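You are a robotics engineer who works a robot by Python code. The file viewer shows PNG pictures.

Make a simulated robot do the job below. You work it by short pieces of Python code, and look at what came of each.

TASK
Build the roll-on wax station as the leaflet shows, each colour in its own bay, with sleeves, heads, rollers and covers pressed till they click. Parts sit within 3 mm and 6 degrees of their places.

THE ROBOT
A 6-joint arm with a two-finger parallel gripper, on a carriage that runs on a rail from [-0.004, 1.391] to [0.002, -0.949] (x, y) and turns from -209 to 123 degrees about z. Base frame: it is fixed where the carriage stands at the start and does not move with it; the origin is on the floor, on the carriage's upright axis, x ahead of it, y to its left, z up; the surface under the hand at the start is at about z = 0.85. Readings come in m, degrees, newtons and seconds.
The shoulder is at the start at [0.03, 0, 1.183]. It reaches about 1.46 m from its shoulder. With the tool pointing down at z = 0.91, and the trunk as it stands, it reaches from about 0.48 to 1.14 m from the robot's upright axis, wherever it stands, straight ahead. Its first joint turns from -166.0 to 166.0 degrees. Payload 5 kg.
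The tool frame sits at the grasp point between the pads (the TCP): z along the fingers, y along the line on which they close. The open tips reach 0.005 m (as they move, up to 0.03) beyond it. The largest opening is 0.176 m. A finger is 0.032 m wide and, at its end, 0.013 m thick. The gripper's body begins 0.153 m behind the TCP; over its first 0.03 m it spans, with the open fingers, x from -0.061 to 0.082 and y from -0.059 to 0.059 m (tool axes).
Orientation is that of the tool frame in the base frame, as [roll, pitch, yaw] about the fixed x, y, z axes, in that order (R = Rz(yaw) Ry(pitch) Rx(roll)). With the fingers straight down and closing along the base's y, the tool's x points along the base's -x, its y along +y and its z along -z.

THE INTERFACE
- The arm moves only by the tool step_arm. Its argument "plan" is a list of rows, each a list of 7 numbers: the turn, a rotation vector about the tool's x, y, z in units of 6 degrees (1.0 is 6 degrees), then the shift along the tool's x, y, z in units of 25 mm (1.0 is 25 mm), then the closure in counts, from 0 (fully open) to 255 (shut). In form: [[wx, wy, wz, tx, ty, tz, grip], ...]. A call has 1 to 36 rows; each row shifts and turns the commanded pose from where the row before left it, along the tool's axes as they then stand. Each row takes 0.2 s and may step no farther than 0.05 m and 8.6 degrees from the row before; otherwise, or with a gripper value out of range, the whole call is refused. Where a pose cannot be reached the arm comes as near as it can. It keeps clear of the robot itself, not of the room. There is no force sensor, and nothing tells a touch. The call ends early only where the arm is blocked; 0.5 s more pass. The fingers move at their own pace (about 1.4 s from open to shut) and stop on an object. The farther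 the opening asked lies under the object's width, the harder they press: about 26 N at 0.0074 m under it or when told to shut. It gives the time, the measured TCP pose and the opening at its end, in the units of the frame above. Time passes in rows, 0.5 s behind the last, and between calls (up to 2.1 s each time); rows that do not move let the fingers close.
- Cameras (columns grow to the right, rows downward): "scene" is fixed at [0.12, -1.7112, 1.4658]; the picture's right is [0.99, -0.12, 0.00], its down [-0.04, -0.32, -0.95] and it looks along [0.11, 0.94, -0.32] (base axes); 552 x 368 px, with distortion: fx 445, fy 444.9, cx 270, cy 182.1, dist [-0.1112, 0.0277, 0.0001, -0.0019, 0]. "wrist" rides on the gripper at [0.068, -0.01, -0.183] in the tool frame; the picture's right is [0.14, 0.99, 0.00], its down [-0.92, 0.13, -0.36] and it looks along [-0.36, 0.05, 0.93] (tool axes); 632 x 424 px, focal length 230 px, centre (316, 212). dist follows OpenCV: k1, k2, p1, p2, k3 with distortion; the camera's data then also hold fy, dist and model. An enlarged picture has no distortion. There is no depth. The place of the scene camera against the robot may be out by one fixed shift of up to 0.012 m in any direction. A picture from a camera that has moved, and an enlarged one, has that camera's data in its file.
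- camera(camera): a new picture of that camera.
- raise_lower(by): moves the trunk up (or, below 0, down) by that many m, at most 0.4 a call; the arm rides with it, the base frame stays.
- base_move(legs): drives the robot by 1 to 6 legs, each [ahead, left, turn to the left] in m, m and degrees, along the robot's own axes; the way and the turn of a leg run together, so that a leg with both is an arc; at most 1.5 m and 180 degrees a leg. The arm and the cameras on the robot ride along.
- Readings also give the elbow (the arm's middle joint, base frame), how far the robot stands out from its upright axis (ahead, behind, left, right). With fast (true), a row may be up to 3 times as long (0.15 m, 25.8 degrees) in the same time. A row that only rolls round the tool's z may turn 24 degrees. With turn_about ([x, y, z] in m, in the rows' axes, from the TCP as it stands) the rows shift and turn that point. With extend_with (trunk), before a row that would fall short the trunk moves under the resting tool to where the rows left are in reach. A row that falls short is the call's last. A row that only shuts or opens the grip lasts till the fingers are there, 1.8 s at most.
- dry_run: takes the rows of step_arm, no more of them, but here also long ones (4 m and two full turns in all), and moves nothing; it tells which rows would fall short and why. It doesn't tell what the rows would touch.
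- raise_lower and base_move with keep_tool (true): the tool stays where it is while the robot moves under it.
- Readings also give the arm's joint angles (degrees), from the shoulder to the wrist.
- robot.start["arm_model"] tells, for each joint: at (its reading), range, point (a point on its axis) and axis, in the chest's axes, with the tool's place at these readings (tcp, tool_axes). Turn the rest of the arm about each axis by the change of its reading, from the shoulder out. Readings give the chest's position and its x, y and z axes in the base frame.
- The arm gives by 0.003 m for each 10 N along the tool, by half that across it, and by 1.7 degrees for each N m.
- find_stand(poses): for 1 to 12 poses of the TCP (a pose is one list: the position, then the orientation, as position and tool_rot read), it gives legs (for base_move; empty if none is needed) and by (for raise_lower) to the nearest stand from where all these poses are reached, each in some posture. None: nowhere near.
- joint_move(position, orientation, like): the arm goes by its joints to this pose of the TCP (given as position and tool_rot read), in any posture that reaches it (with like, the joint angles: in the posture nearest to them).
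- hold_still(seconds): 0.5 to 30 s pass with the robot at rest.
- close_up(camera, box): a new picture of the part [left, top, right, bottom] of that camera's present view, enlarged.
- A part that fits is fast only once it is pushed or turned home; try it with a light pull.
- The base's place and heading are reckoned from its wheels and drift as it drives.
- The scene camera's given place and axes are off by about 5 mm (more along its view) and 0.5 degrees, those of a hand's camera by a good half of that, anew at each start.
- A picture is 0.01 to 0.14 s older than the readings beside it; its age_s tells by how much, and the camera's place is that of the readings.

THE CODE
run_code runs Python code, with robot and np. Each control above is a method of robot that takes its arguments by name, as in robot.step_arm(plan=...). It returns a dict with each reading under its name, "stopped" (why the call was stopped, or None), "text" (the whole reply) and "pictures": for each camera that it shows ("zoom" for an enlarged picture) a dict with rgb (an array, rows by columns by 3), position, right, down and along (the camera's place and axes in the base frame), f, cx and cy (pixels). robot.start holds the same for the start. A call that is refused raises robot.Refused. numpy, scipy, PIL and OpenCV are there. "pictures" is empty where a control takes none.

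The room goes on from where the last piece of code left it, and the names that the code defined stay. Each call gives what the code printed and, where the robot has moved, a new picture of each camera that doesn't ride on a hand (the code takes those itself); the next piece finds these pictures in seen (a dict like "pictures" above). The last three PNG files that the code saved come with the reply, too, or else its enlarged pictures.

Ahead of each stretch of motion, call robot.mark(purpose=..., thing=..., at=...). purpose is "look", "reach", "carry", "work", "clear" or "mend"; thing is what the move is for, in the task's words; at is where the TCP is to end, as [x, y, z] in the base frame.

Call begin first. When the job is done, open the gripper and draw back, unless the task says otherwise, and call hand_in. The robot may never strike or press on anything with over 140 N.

Request:
begin()

```text
The code runs in /workdir/runs/start0.
time: 0.0
position: [0.6007, -0.0641, 1.2045]
tool_rot: [180.0, 0.0, -180.0]
grip_width: 0.176
joint angles: [6.4, 12.7, 0.0, 117.6, 0.0, 49.7, -6.4]
elbow: [0.2158, -0.0203, 1.8065]
trunk travel left (down, up): [-0.15, 0.2]
robot x, y, heading: [0.0042, -0.0016, -0.1]
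stands out: [0.662, 0.247, 1.621, 1.179]
chest position: [0.0009, 0.0006, 1.1838]
chest axes: [[1.0, 0.0, 0.0], [0.0, 1.0, 0.0], [0.0, 0.0, 1.0]]
at 0 s; pictures: scene
```

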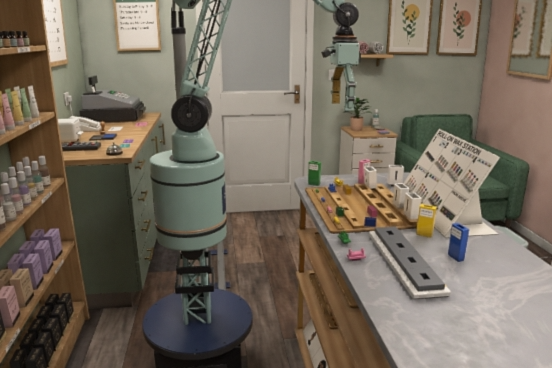

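```python
from PIL import Image
import json
print(robot.start.keys())
print(robot.start['arm_model'])
r=robot.camera(camera='wrist')
w=r['pictures']['wrist']
print({k:v for k,v in w.items() if k!='rgb'})
Image.fromarray(w['rgb']).resize((1264,848),Image.LANCZOS).save('w0.png')
z=robot.close_up(camera='scene',box=[290,120,510,310])
print(z['text'])
zz=z['pictures']['zoom'];print(zz['rgb'].shape,{k:v for k,v in zz.items() if k!='rgb'})
Image.fromarray(zz['rgb']).save('z0.png')
z=robot.close_up(camera='scene',box=[400,120,510,240])
Image.fromarray(z['pictures']['zoom']['rgb']).save('z1.png')
```

```text
dict_keys(['stopped', 'text', 'time', 'position', 'tool_rot', 'grip_width', 'joint angles', 'elbow', 'trunk travel left (down, up)', 'robot x, y, heading', 'stands out', 'chest position', 'chest axes', 'pictures', 'arm_model'])
{'at': [6.42, 12.71, 0.0, 117.56, -0.01, 49.73, -6.42], 'range': [[-164.0, 164.0], [-84.0, 118.0], [0.0, 0.0], [2.0, 147.0], [-164.0, 164.0], [-115.0, 115.0], [-172.0, 172.0]], 'point': [[0.03, 0.0, -0.178], [0.03, 0.0, 0.0], [0.0726, -0.0048, 0.1901], [0.2156, -0.0209, 0.6238], [0.3587, -0.037, 0.5608], [0.6012, -0.0643, 0.3541], [0.6012, -0.0643, 0.2841]], 'axis': [[0.0, 0.0, -1.0], [0.1118, 0.9937, 0.0], [0.0, 0.0, 0.0], [0.1118, 0.9937, 0.0], [0.7583, -0.0853, -0.6463], [0.1117, 0.9937, -0.0001], [0.0, -0.0001, -1.0]], 'slides': [False, False, False, False, False, False, False], 'tcp': [0.6012, -0.0643, 0.0211], 'tool_axes': [[-1.0, -0.0001, 0.0], [-0.0001, 1.0, -0.0001], [0.0, -0.0001, -1.0]]}
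{'position': array([ 0.5341, -0.0741,  1.387 ]), 'right': array([-0.1396,  0.9902,  0.0017]), 'down': array([0.9229, 0.1295, 0.3627]), 'along': array([ 0.3589,  0.0522, -0.9319]), 'f': 230.0, 'cx': 316.0, 'cy': 212.0, 'age_s': 0.109}
1.88 times; it has an f, cx and cy of its own
(372, 552, 3) {'position': array([ 0.12  , -1.7112,  1.4658]), 'right': array([ 0.9928, -0.1197,  0.    ]), 'down': array([-0.0382, -0.3168, -0.9477]), 'along': array([ 0.1134,  0.9409, -0.3191]), 'f': 836.1, 'cx': 21.2, 'cy': 121.1, 'age_s': 0.107}
at 0 s; pictures: w0.png, z0.png, z1.png
```

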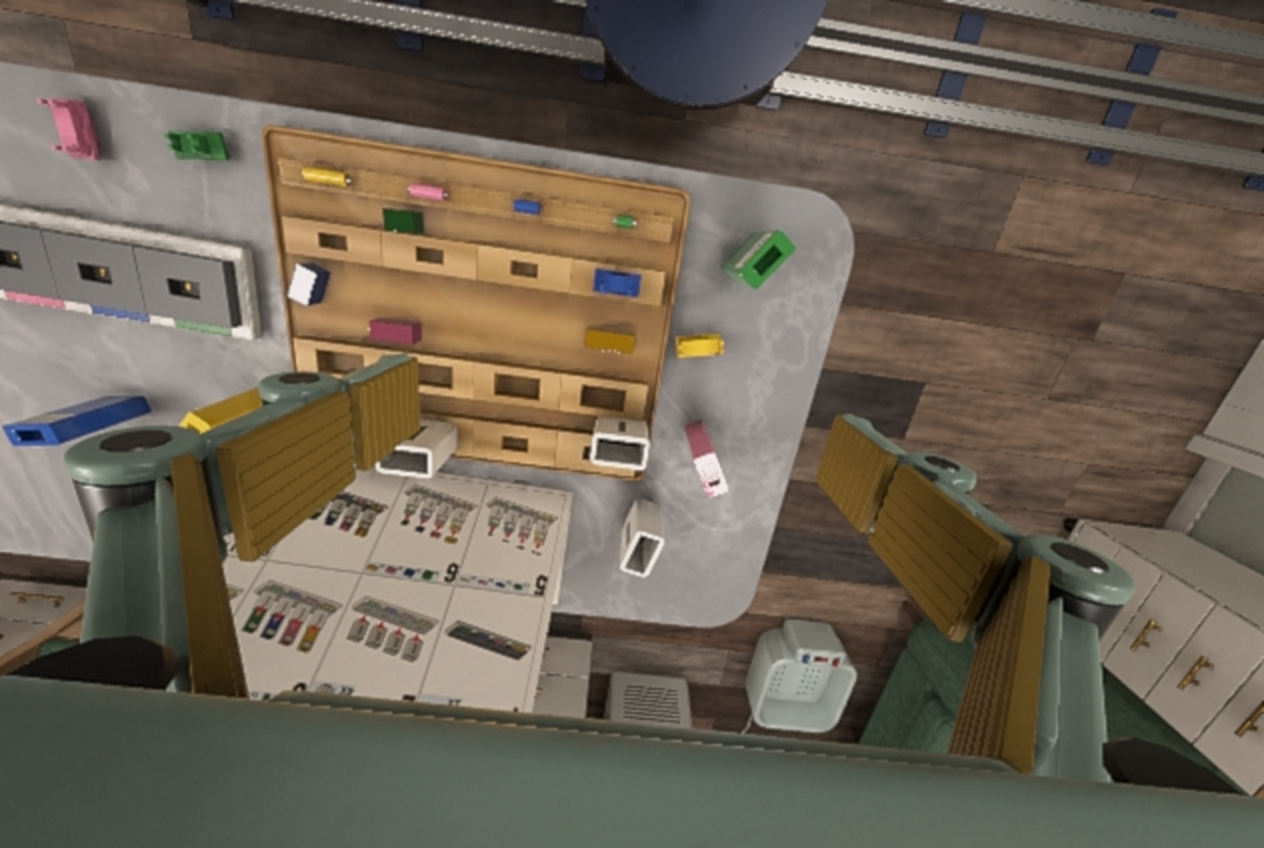

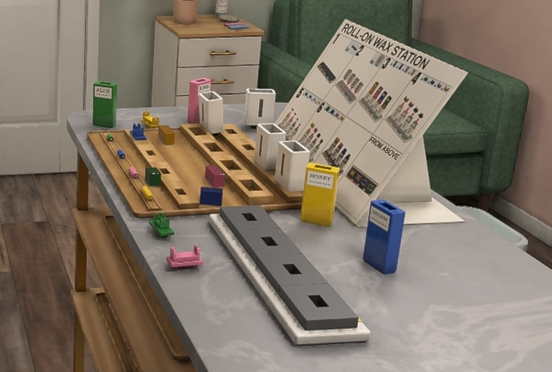

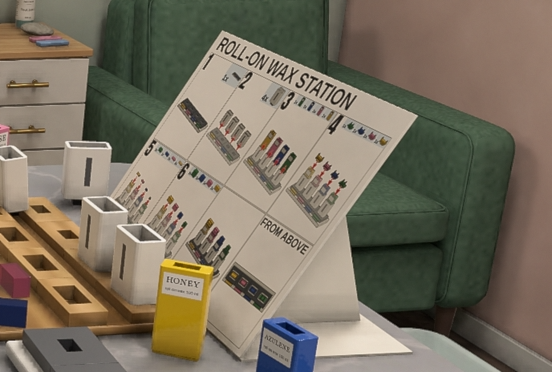

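```python
def zoom(cam,box,name=None,scale=2):
    z=robot.close_up(camera=cam,box=box)['pictures']['zoom']
    if name:
        im=Image.fromarray(z['rgb']); im.resize((int(im.width*scale),int(im.height*scale)),Image.LANCZOS).save(name)
    return z
a=zoom('scene',[420,130,502,185],'a.png',2.4)
b=zoom('scene',[400,160,482,225],'b.png',2.4)
c=zoom('wrist',[105,235,295,362],'c.png',2)
```

```text
at 0 s; pictures: a.png, b.png, c.png
```

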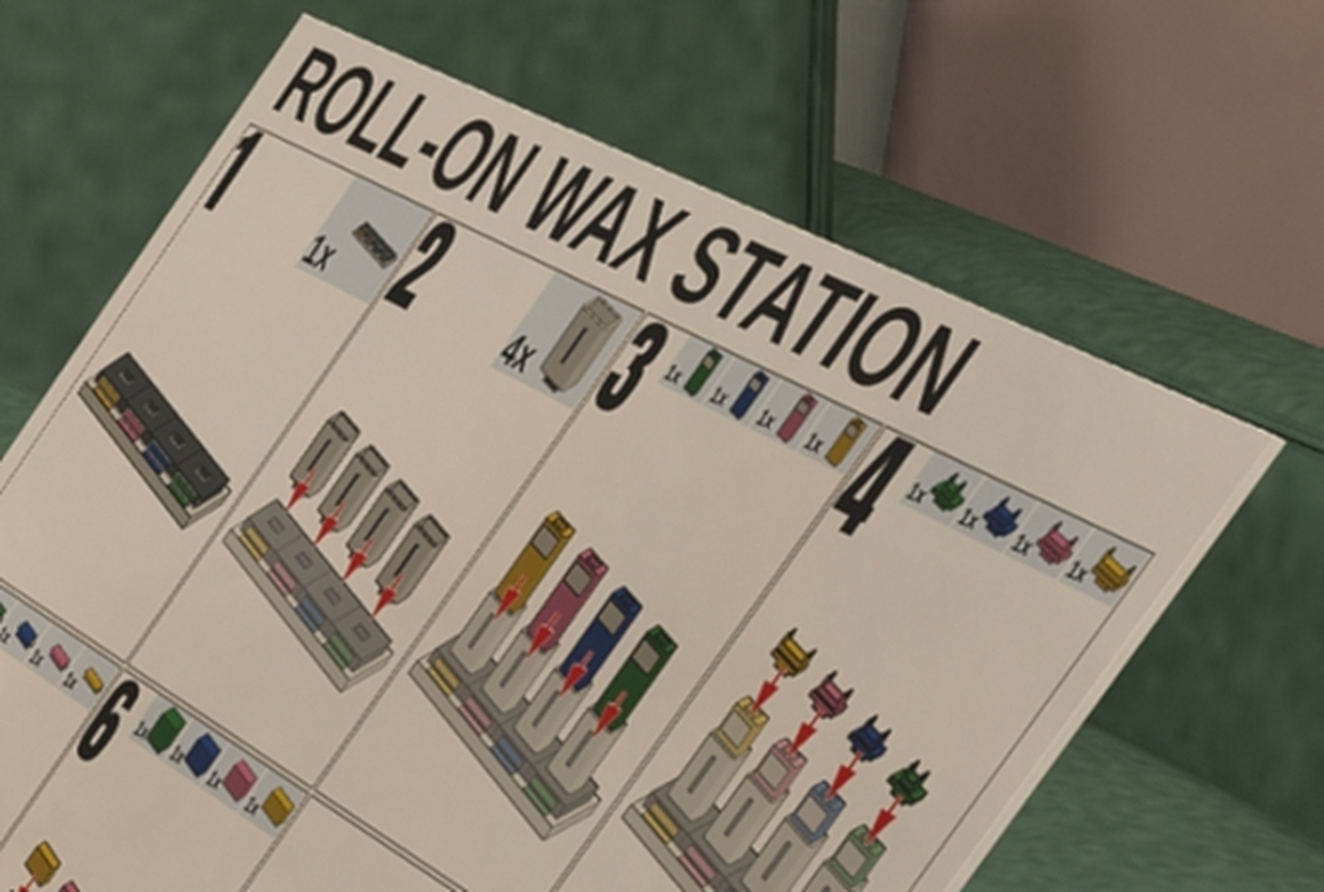

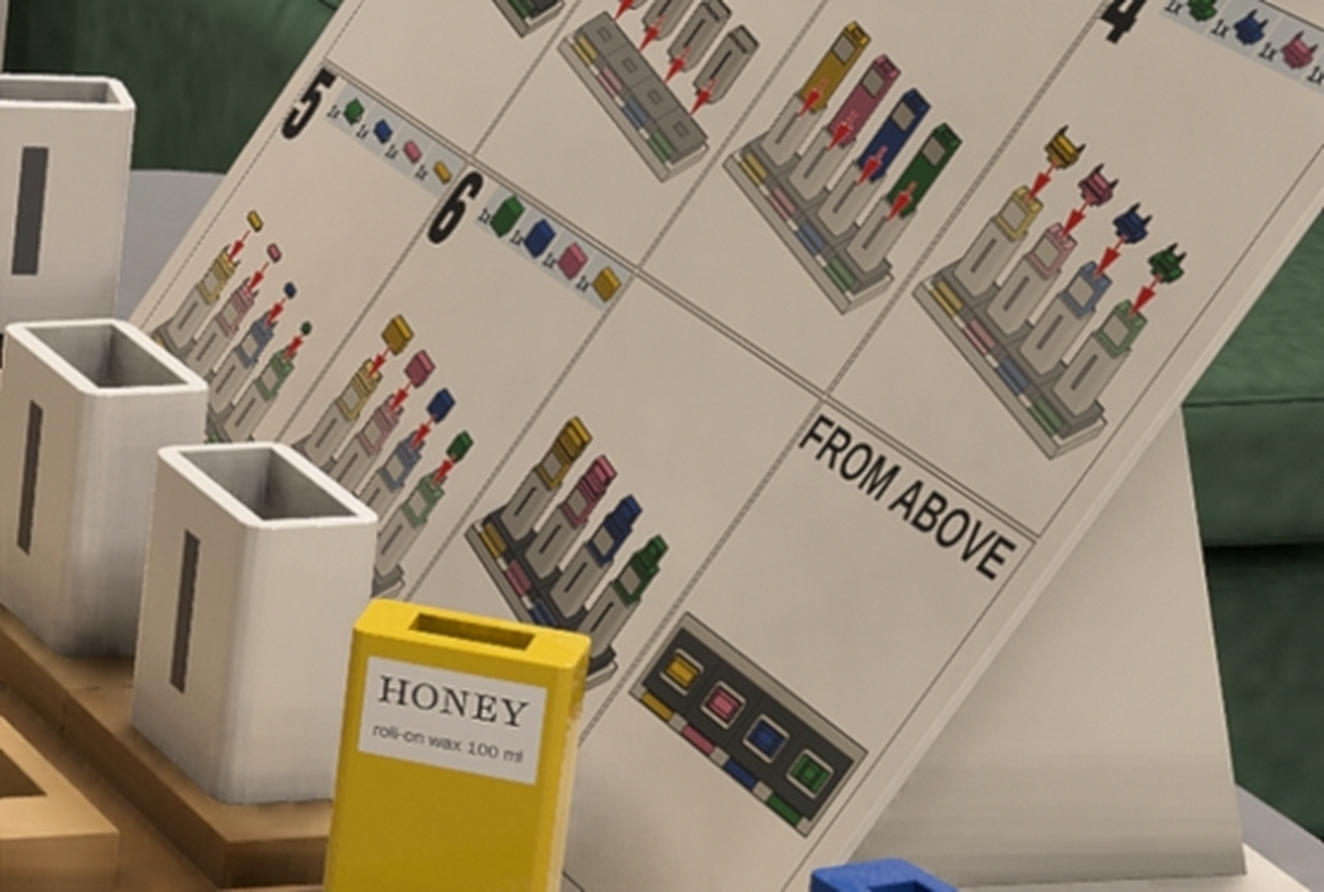

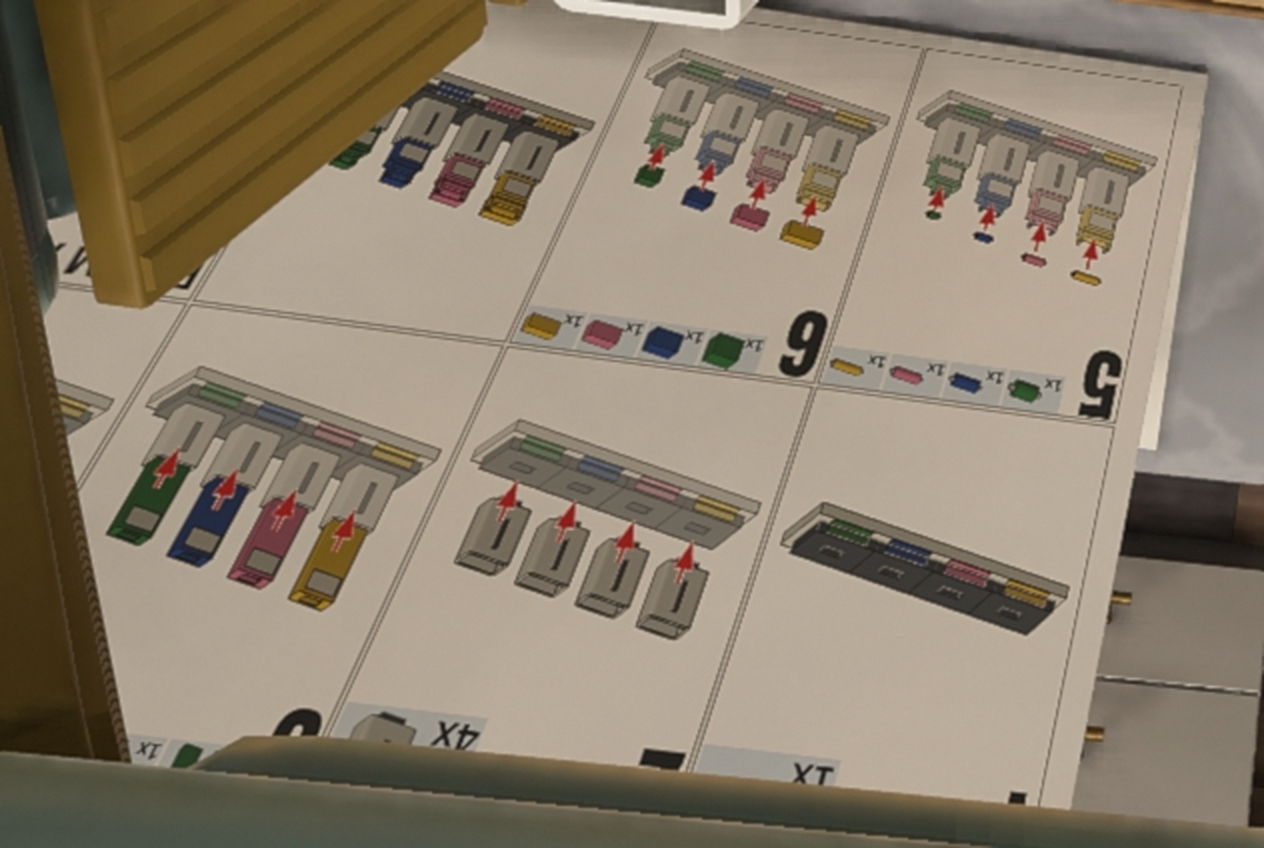

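```python
a=zoom('wrist',[0,30,165,140],'a.png',2)
b=zoom('wrist',[130,55,265,145],'b.png',2)
c=zoom('wrist',[250,85,415,195],'c.png',2)
```

```text
at 0 s; pictures: a.png, b.png, c.png
```

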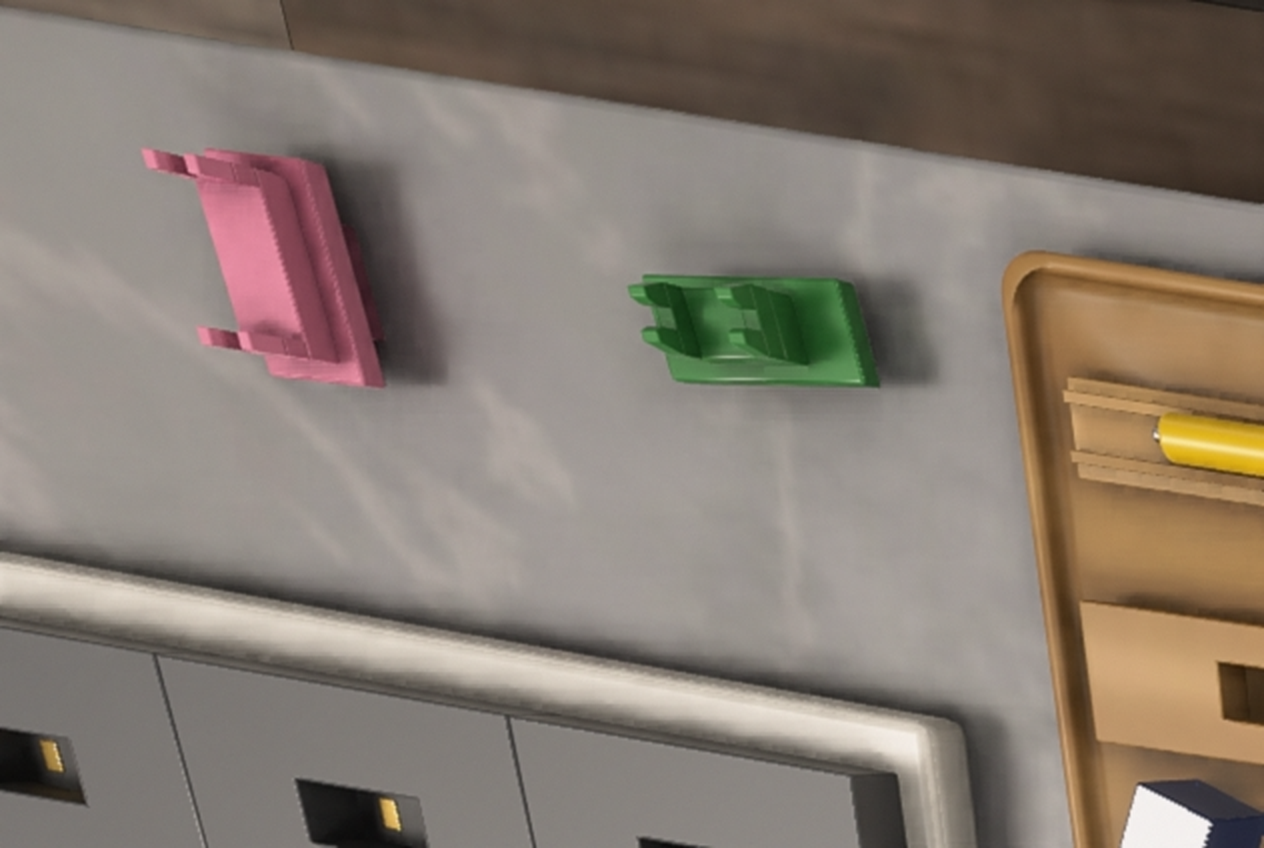

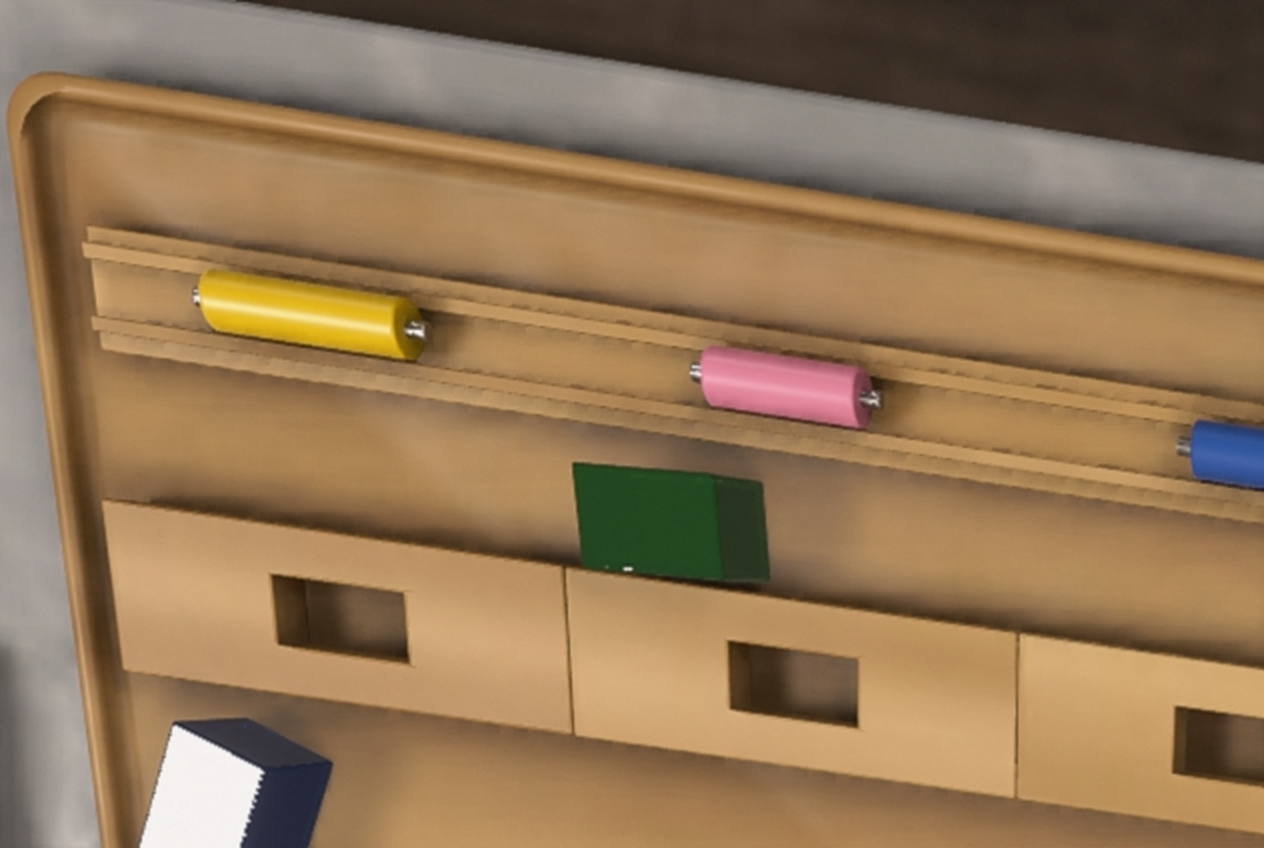

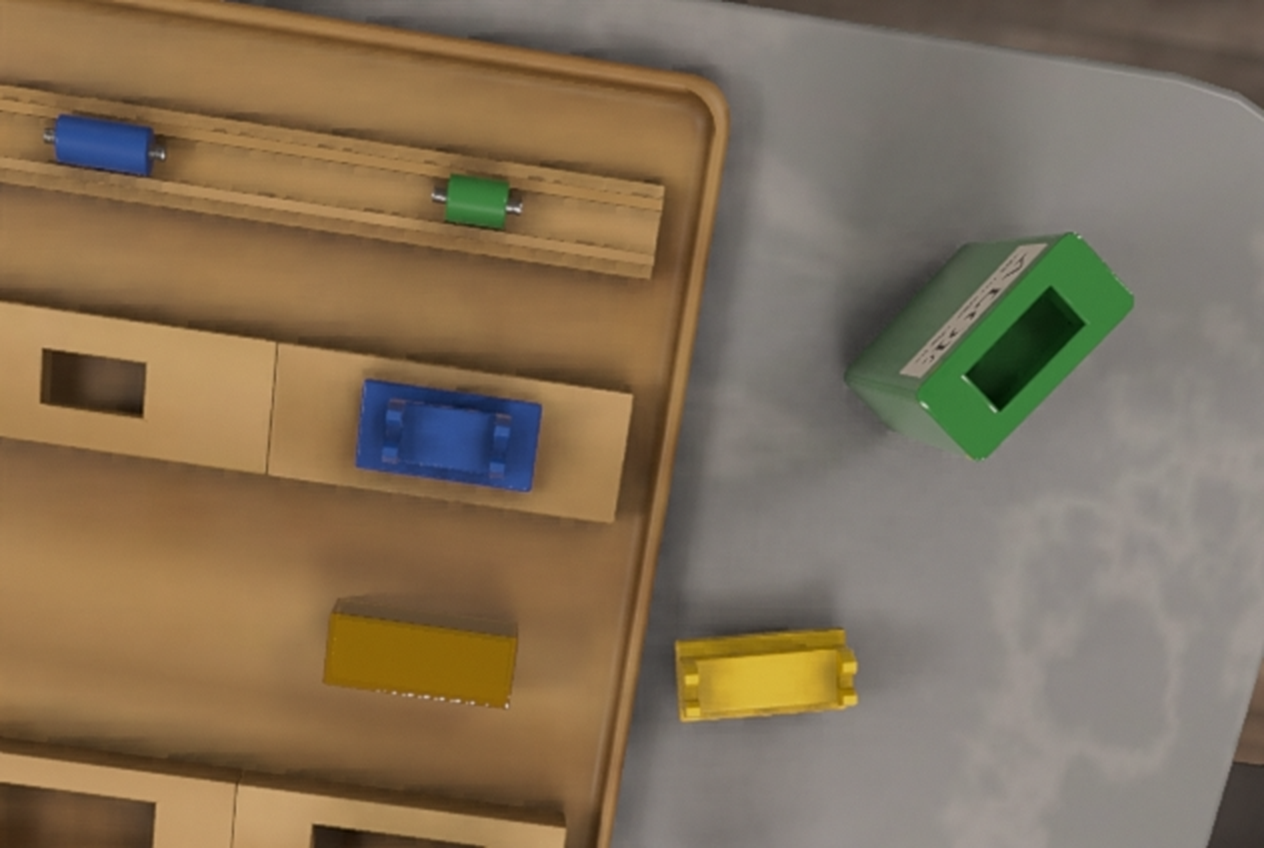

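```python
a=zoom('wrist',[270,185,400,295],'a.png',2)
b=zoom('scene',[300,150,400,217],'b.png',2.4)
c=zoom('scene',[325,200,425,267],'c.png',2.4)
```

```text
at 0 s; pictures: a.png, b.png, c.png
```

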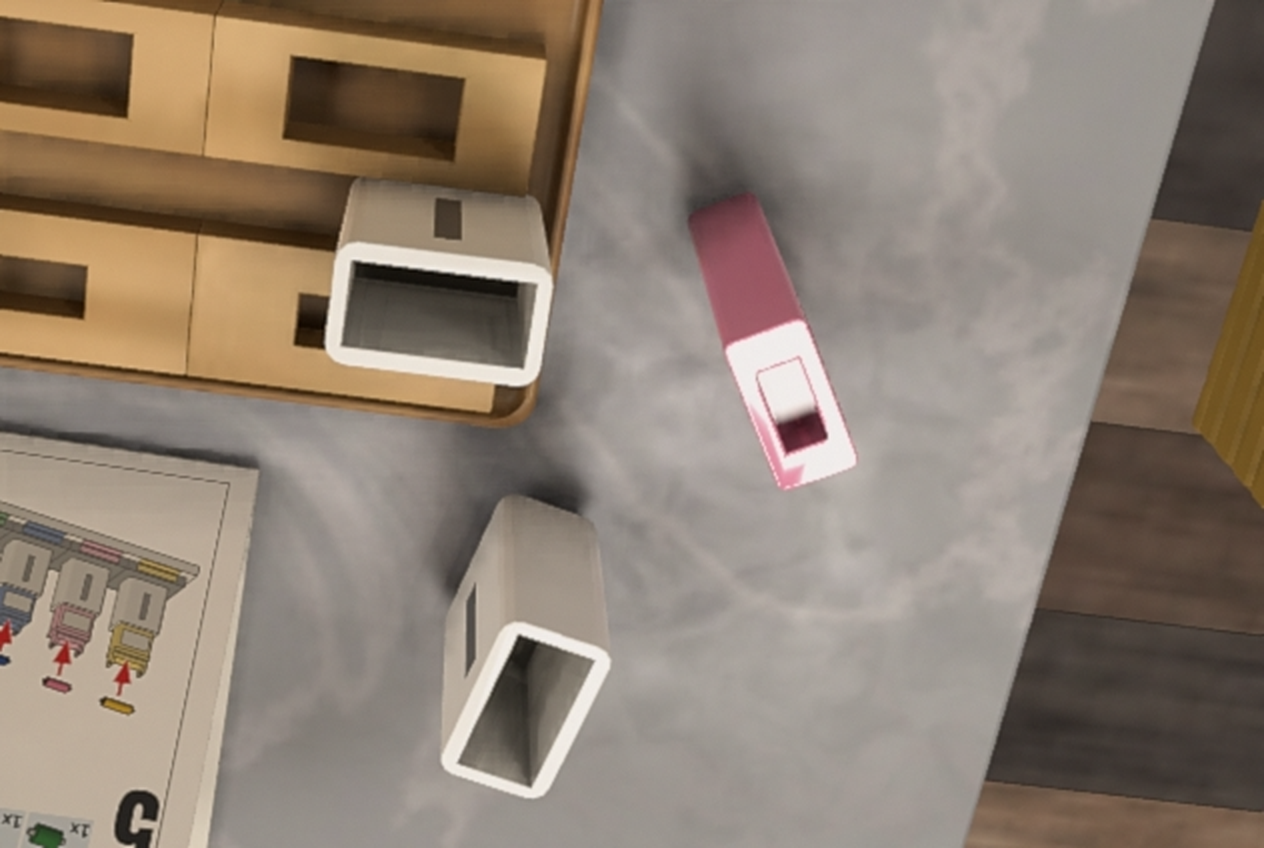

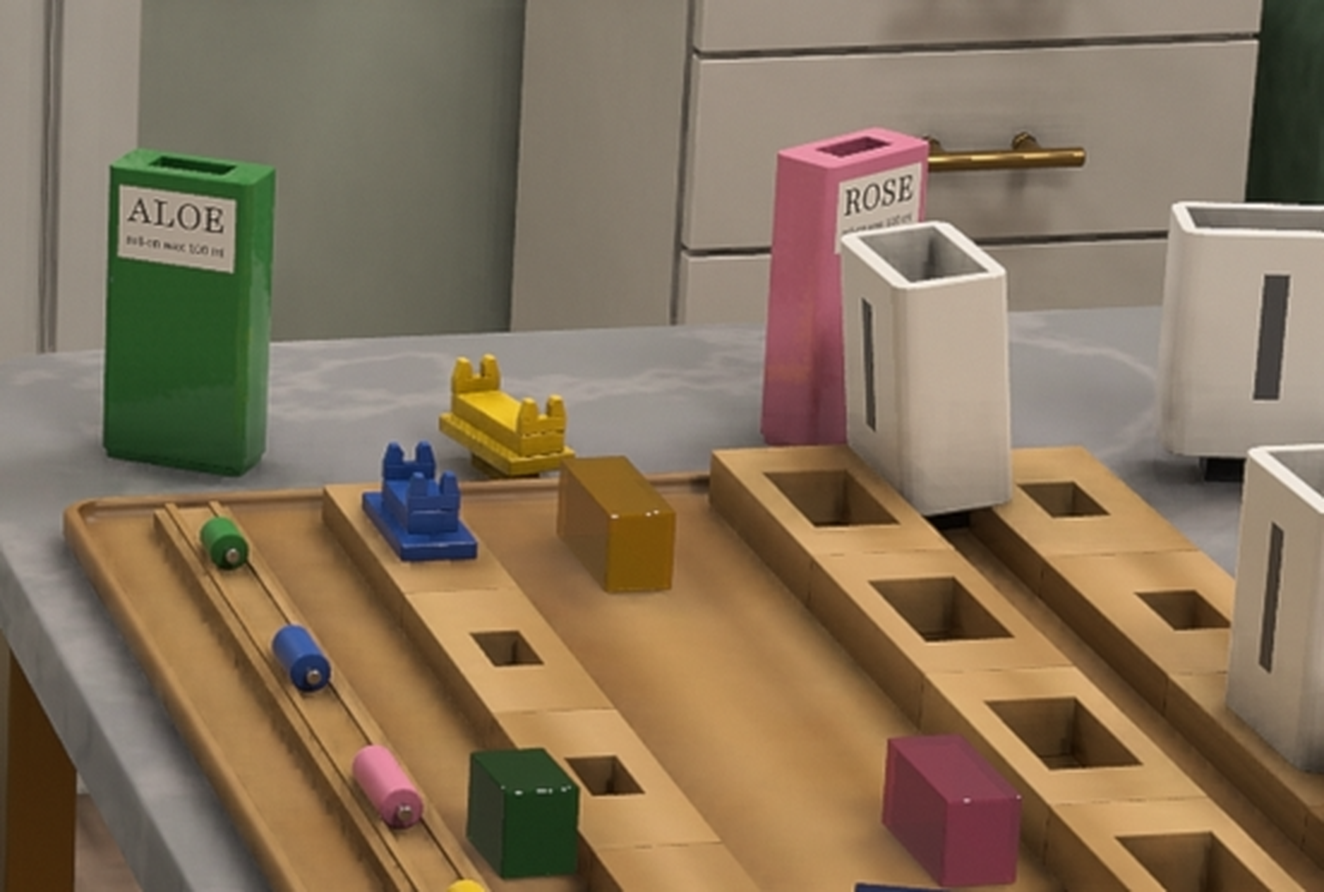

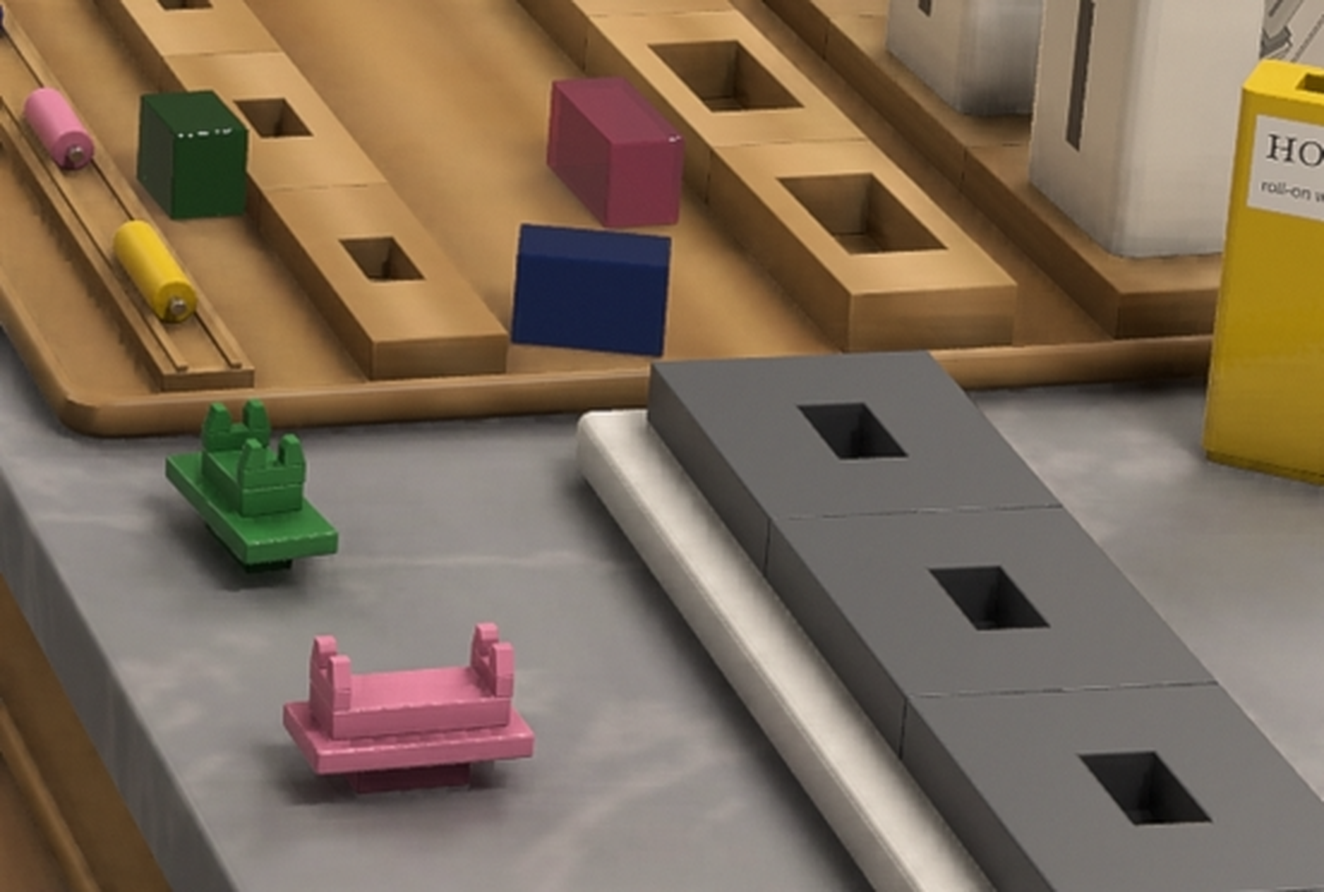

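```python
import time, cv2, pickle
from scipy.spatial.transform import Rotation as Rot
from scipy.optimize import least_squares
from scipy import ndimage as ndi
np.set_printoptions(precision=4,suppress=True,linewidth=160)
print(r['text'])
print(r.keys())
t=time.time()
a=zoom('wrist',[0,95,150,235],'a.png',2)
print(time.time()-t,a['rgb'].shape,a['f'],a['cx'],a['cy'])
b=zoom('wrist',[85,160,240,262],'b.png',2)
c=zoom('scene',[365,200,480,305],'c.png',2.4)
```

```text
taken
dict_keys(['stopped', 'text', 'taken', 'pictures'])
1.5839166641235352 (424, 632, 3) 696.5 957.0 354.3
at 0 s; pictures: a.png, b.png, c.png
```

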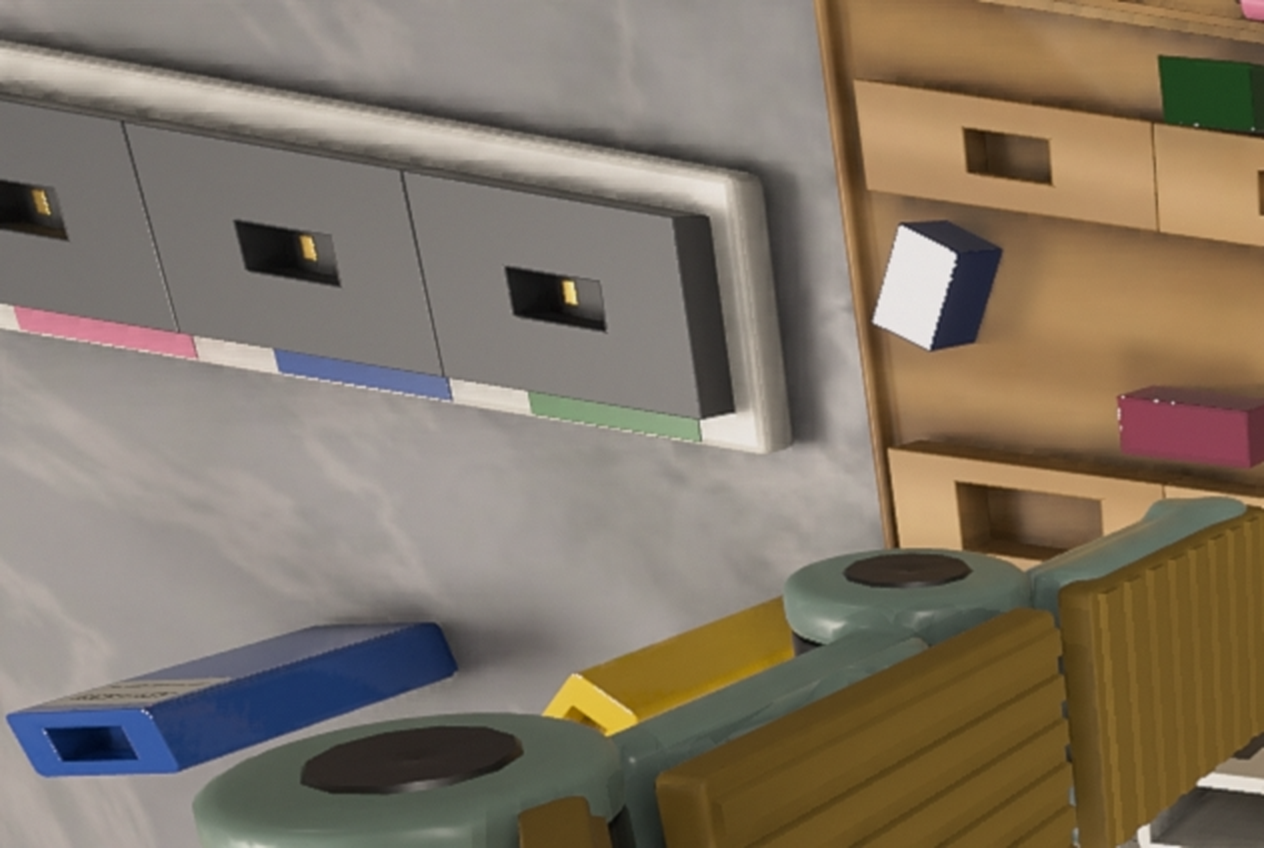

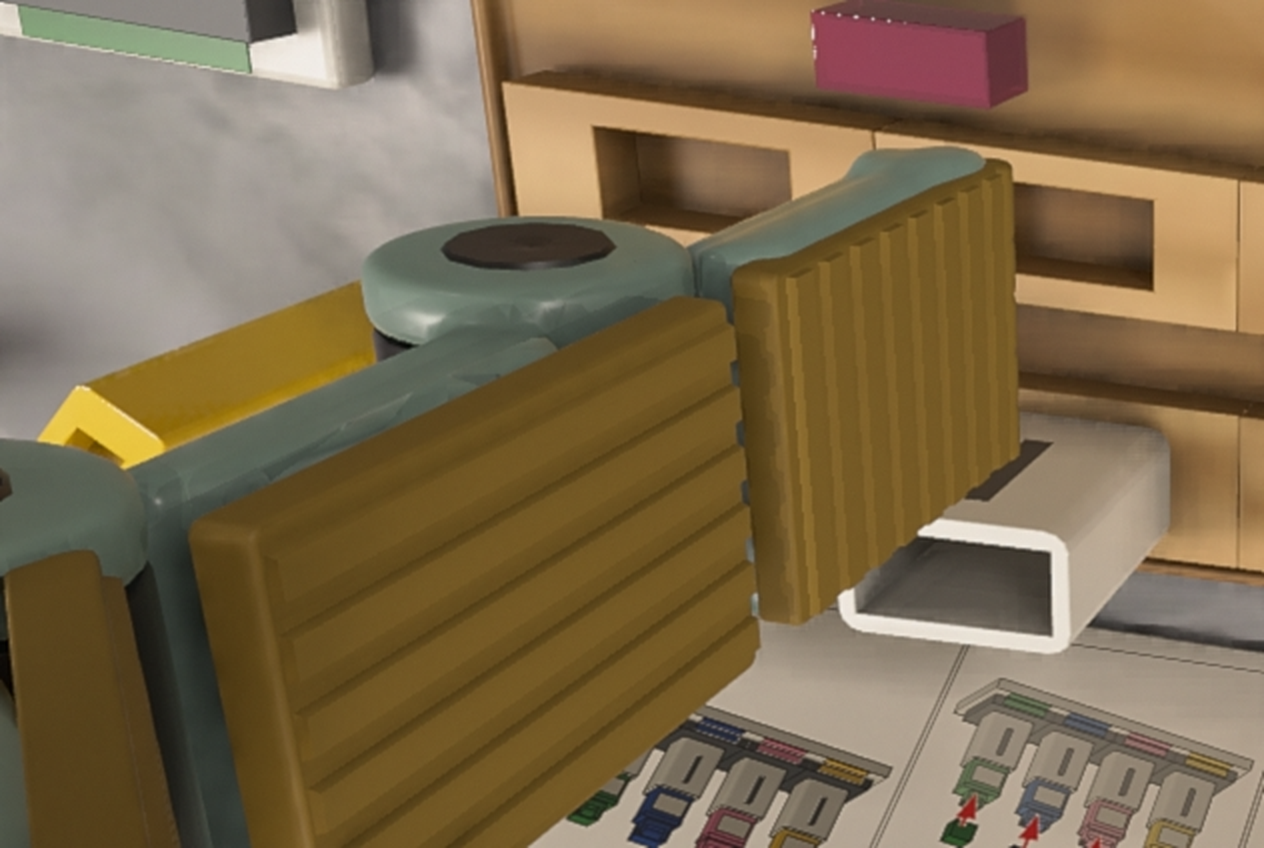

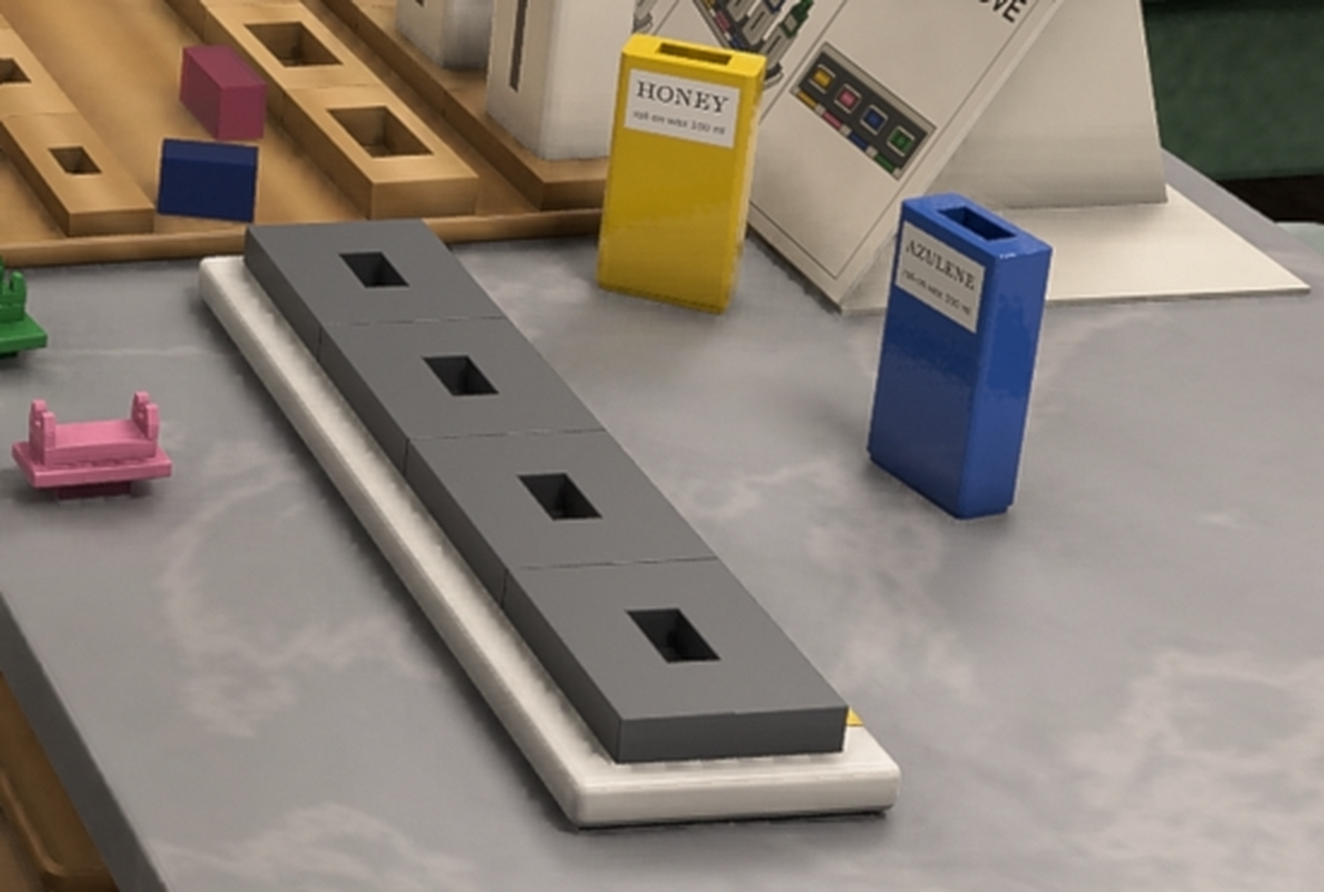

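```python
lib=r'''
import numpy as np, cv2, time, pickle
from PIL import Image
from scipy.spatial.transform import Rotation as Rot
from scipy.optimize import least_squares
from scipy import ndimage as ndi
def rv(v): return Rot.from_rotvec(np.asarray(v,float)).as_matrix()
def Rz(deg):
    a=np.radians(deg);c,s=np.cos(a),np.sin(a);return np.array([[c,-s,0],[s,c,0],[0,0,1.]])
def eul(rpy): return Rot.from_euler('xyz',rpy,degrees=True).as_matrix()
def ortho(M):
    U,_,Vt=np.linalg.svd(M);return U@Vt
class Pic:
    def __init__(s,d,cam,view,tcp=None):
        s.rgb=np.array(d['rgb']);s.f=float(d['f']);s.cx=float(d['cx']);s.cy=float(d['cy'])
        s.C0=np.array(d['position'],float);s.R0=ortho(np.array([d['right'],d['down'],d['along']],float).T)
        s.cam=cam;s.view=view;s.tcp=tcp
        s.sc=2.0 if cam=='wrist' else 2.4
'''
exec(lib)
CAL={'wrist':np.zeros(6),'scene':np.zeros(6)}   # camera-frame corrections: rotvec, shift
VCOR={}
PICS={}
STATE={'view':0,'p':np.array(robot.start['position']),'R':eul(robot.start['tool_rot']),'w':0.176}
def campose(p,cal=None):
    c=CAL[p.cam] if cal is None else cal
    return p.C0+p.R0@c[3:6], p.R0@rv(c[:3])
def proj(p,P,cal=None,pose=None):
    C,R=campose(p,cal) if pose is None else pose
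    q=(np.atleast_2d(P)-C)@R
    return np.c_[p.f*q[:,0]/q[:,2]+p.cx,p.f*q[:,1]/q[:,2]+p.cy]
def ray(p,U):
    if isinstance(p,str):p=PICS[p]
    C,R=campose(p);u=np.array(U,float)/p.sc
    d=R@np.array([(u[0]-p.cx)/p.f,(u[1]-p.cy)/p.f,1]);return C,d/np.linalg.norm(d)
def onz(p,U,z):
    C,d=ray(p,U);return C+d*(z-C[2])/d[2]
def tri(*obs):
    A=np.zeros((3,3));b=np.zeros(3);rs=[]
    for p,U in obs:
        C,d=ray(p,U);M=np.eye(3)-np.outer(d,d);A+=M;b+=M@C;rs.append((C,M))
    X=np.linalg.solve(A,b);return X,[round(1000*np.linalg.norm(M@(X-C)),2) for C,M in rs]
def snap(cam,box,name):
    d=robot.close_up(camera=cam,box=[float(b) for b in box])['pictures']['zoom'] if box is not None else robot.camera(camera=cam)['pictures'][cam]
    p=Pic(d,cam,STATE['view'] if cam=='wrist' else -1,(STATE['p'].copy(),STATE['R'].copy()));p.name=name;p.t=STATE['view'];PICS[name]=p;return p
def show(p,fn,segs=(),pts=()):
    if isinstance(p,str):p=PICS[p]
    im=np.array(Image.fromarray(p.rgb).resize((int(round(p.rgb.shape[1]*p.sc)),int(round(p.rgb.shape[0]*p.sc))),Image.LANCZOS))
    for s in segs:
        uv=(proj(p,np.array(s[:2]))*p.sc-0.5)
        if np.abs(uv).max()<1e5: cv2.line(im,tuple(int(x) for x in np.round(uv[0]*16)),tuple(int(x) for x in np.round(uv[1]*16)),s[2] if len(s)>2 else (255,0,0),1,cv2.LINE_AA,4)
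    for u in pts:
        cv2.circle(im,tuple(int(x) for x in np.round((np.array(u[:2])*p.sc-0.5)*16)),24,(0,255,255),-1,cv2.LINE_AA,4)
    Image.fromarray(im).save(fn)
for n,cam,box in [('w0a','wrist',[0,30,165,140]),('w0b','wrist',[130,55,265,145]),('w0c','wrist',[250,85,415,195]),('w0d','wrist',[270,185,400,295]),('w0e','wrist',[0,95,150,235]),('w0f','wrist',[85,160,240,262]),
  ('s0a','scene',[300,150,400,217]),('s0b','scene',[325,200,425,267]),('s0c','scene',[365,200,480,305]),('s0d','scene',[400,160,482,225])]:
    snap(cam,box,n)
print('green cart top',tri(('w0c',(1075,233)),('s0a',(139,149))),tri(('w0c',(980,459)),('s0a',(275,167))))
print('base corner near/+y',tri(('w0e',(674,214)),('s0b',(652,364))),tri(('w0e',(701,419)),('s0b',(929,351))))
print('hole g',tri(('w0e',(505,266)),('s0b',(835,459))),tri(('w0e',(607,332)),('s0b',(864,403))))
print('hole b',tri(('w0e',(234,220)),('s0b',(970,629))),tri(('w0e',(341,287)),('s0b',(1000,567))))
print('tray head hole',tri(('w0b',(272,574)),('s0b',(365,281))),tri(('w0b',(411,664)),('s0b',(393,238))))
print('sleeve top',tri(('w0d',(340,245)),('s0a',(900,288))),tri(('w0d',(530,385)),('s0a',(943,222))))
print('blue cart top',tri(('w0e',(8,716)),('s0c',(990,258))),tri(('w0e',(178,770)),('s0c',(950,195))))
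print('pink cart top',tri(('w0d',(727,346)),('s0a',(828,167))),tri(('w0d',(857,464)),('s0a',(880,128))))
print('y cover top',tri(('w0c',(330,614)),('s0a',(607,517))),tri(('w0c',(510,707)),('s0a',(625,457))))
```

```text
green cart top (array([0.5043, 0.0523, 0.9554]), [np.float64(0.17), np.float64(0.17)]) (array([0.5517, 0.0452, 0.9496]), [np.float64(3.92), np.float64(3.92)])
base corner near/+y (array([ 0.6045, -0.4856,  0.8859]), [np.float64(3.0), np.float64(3.0)]) (array([ 0.674 , -0.4873,  0.8868]), [np.float64(3.19), np.float64(3.19)])
hole g (array([ 0.6289, -0.5439,  0.8872]), [np.float64(3.89), np.float64(3.89)]) (array([ 0.6472, -0.5143,  0.8868]), [np.float64(3.5), np.float64(3.5)])
hole b (array([ 0.6261, -0.6307,  0.8873]), [np.float64(3.98), np.float64(3.98)]) (array([ 0.6445, -0.6017,  0.8868]), [np.float64(3.37), np.float64(3.37)])
tray head hole (array([ 0.5627, -0.3952,  0.8706]), [np.float64(4.42), np.float64(4.42)]) (array([ 0.5782, -0.367 ,  0.8698]), [np.float64(3.71), np.float64(3.71)])
sleeve top (array([ 0.7155, -0.0858,  0.945 ]), [np.float64(4.57), np.float64(4.57)]) (array([ 0.7483, -0.0293,  0.9482]), [np.float64(4.57), np.float64(4.57)])
blue cart top (array([ 0.7883, -0.6767,  0.9526]), [np.float64(3.78), np.float64(3.78)]) (array([ 0.8015, -0.6271,  0.9527]), [np.float64(3.44), np.float64(3.44)])
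pink cart top (array([0.7274, 0.0213, 0.9521]), [np.float64(4.47), np.float64(4.47)]) (array([0.7585, 0.0638, 0.9522]), [np.float64(4.05), np.float64(4.05)])
y cover top (array([ 0.6212, -0.1095,  0.8827]), [np.float64(4.84), np.float64(4.84)]) (array([ 0.6416, -0.0554,  0.8825]), [np.float64(3.85), np.float64(3.85)])
at 0 s; pictures: 024_zoom.png, 025_zoom.png, 026_zoom.png
```

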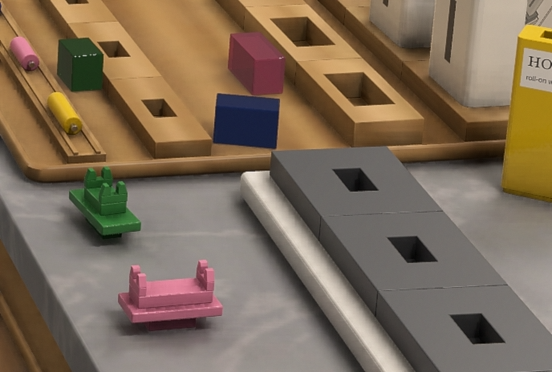

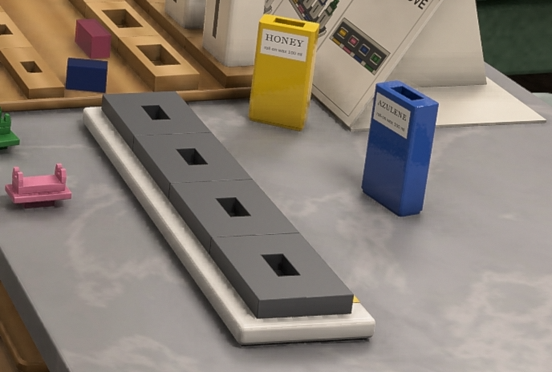

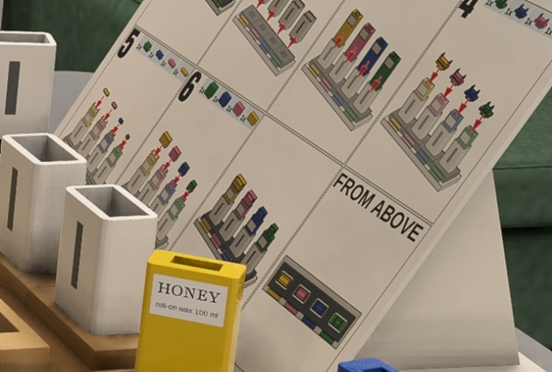

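```python
snap('scene',[300,35,410,120],'s0g');show('s0g','a.png')
snap('wrist',[165,170,235,245],'w0fl');show('w0fl','b.png')
snap('wrist',[395,200,465,275],'w0fr');show('w0fr','c.png')
print(robot.start['text'])
```

```text
time: 0.0
position: [0.6007, -0.0641, 1.2045]
tool_rot: [180.0, 0.0, -180.0]
grip_width: 0.176
joint angles: [6.4, 12.7, 0.0, 117.6, 0.0, 49.7, -6.4]
elbow: [0.2158, -0.0203, 1.8065]
trunk travel left (down, up): [-0.15, 0.2]
robot x, y, heading: [0.0042, -0.0016, -0.1]
stands out: [0.662, 0.247, 1.621, 1.179]
chest position: [0.0009, 0.0006, 1.1838]
chest axes: [[1.0, 0.0, 0.0], [0.0, 1.0, 0.0], [0.0, 0.0, 1.0]]
at 0 s; pictures: a.png, b.png, c.png
```

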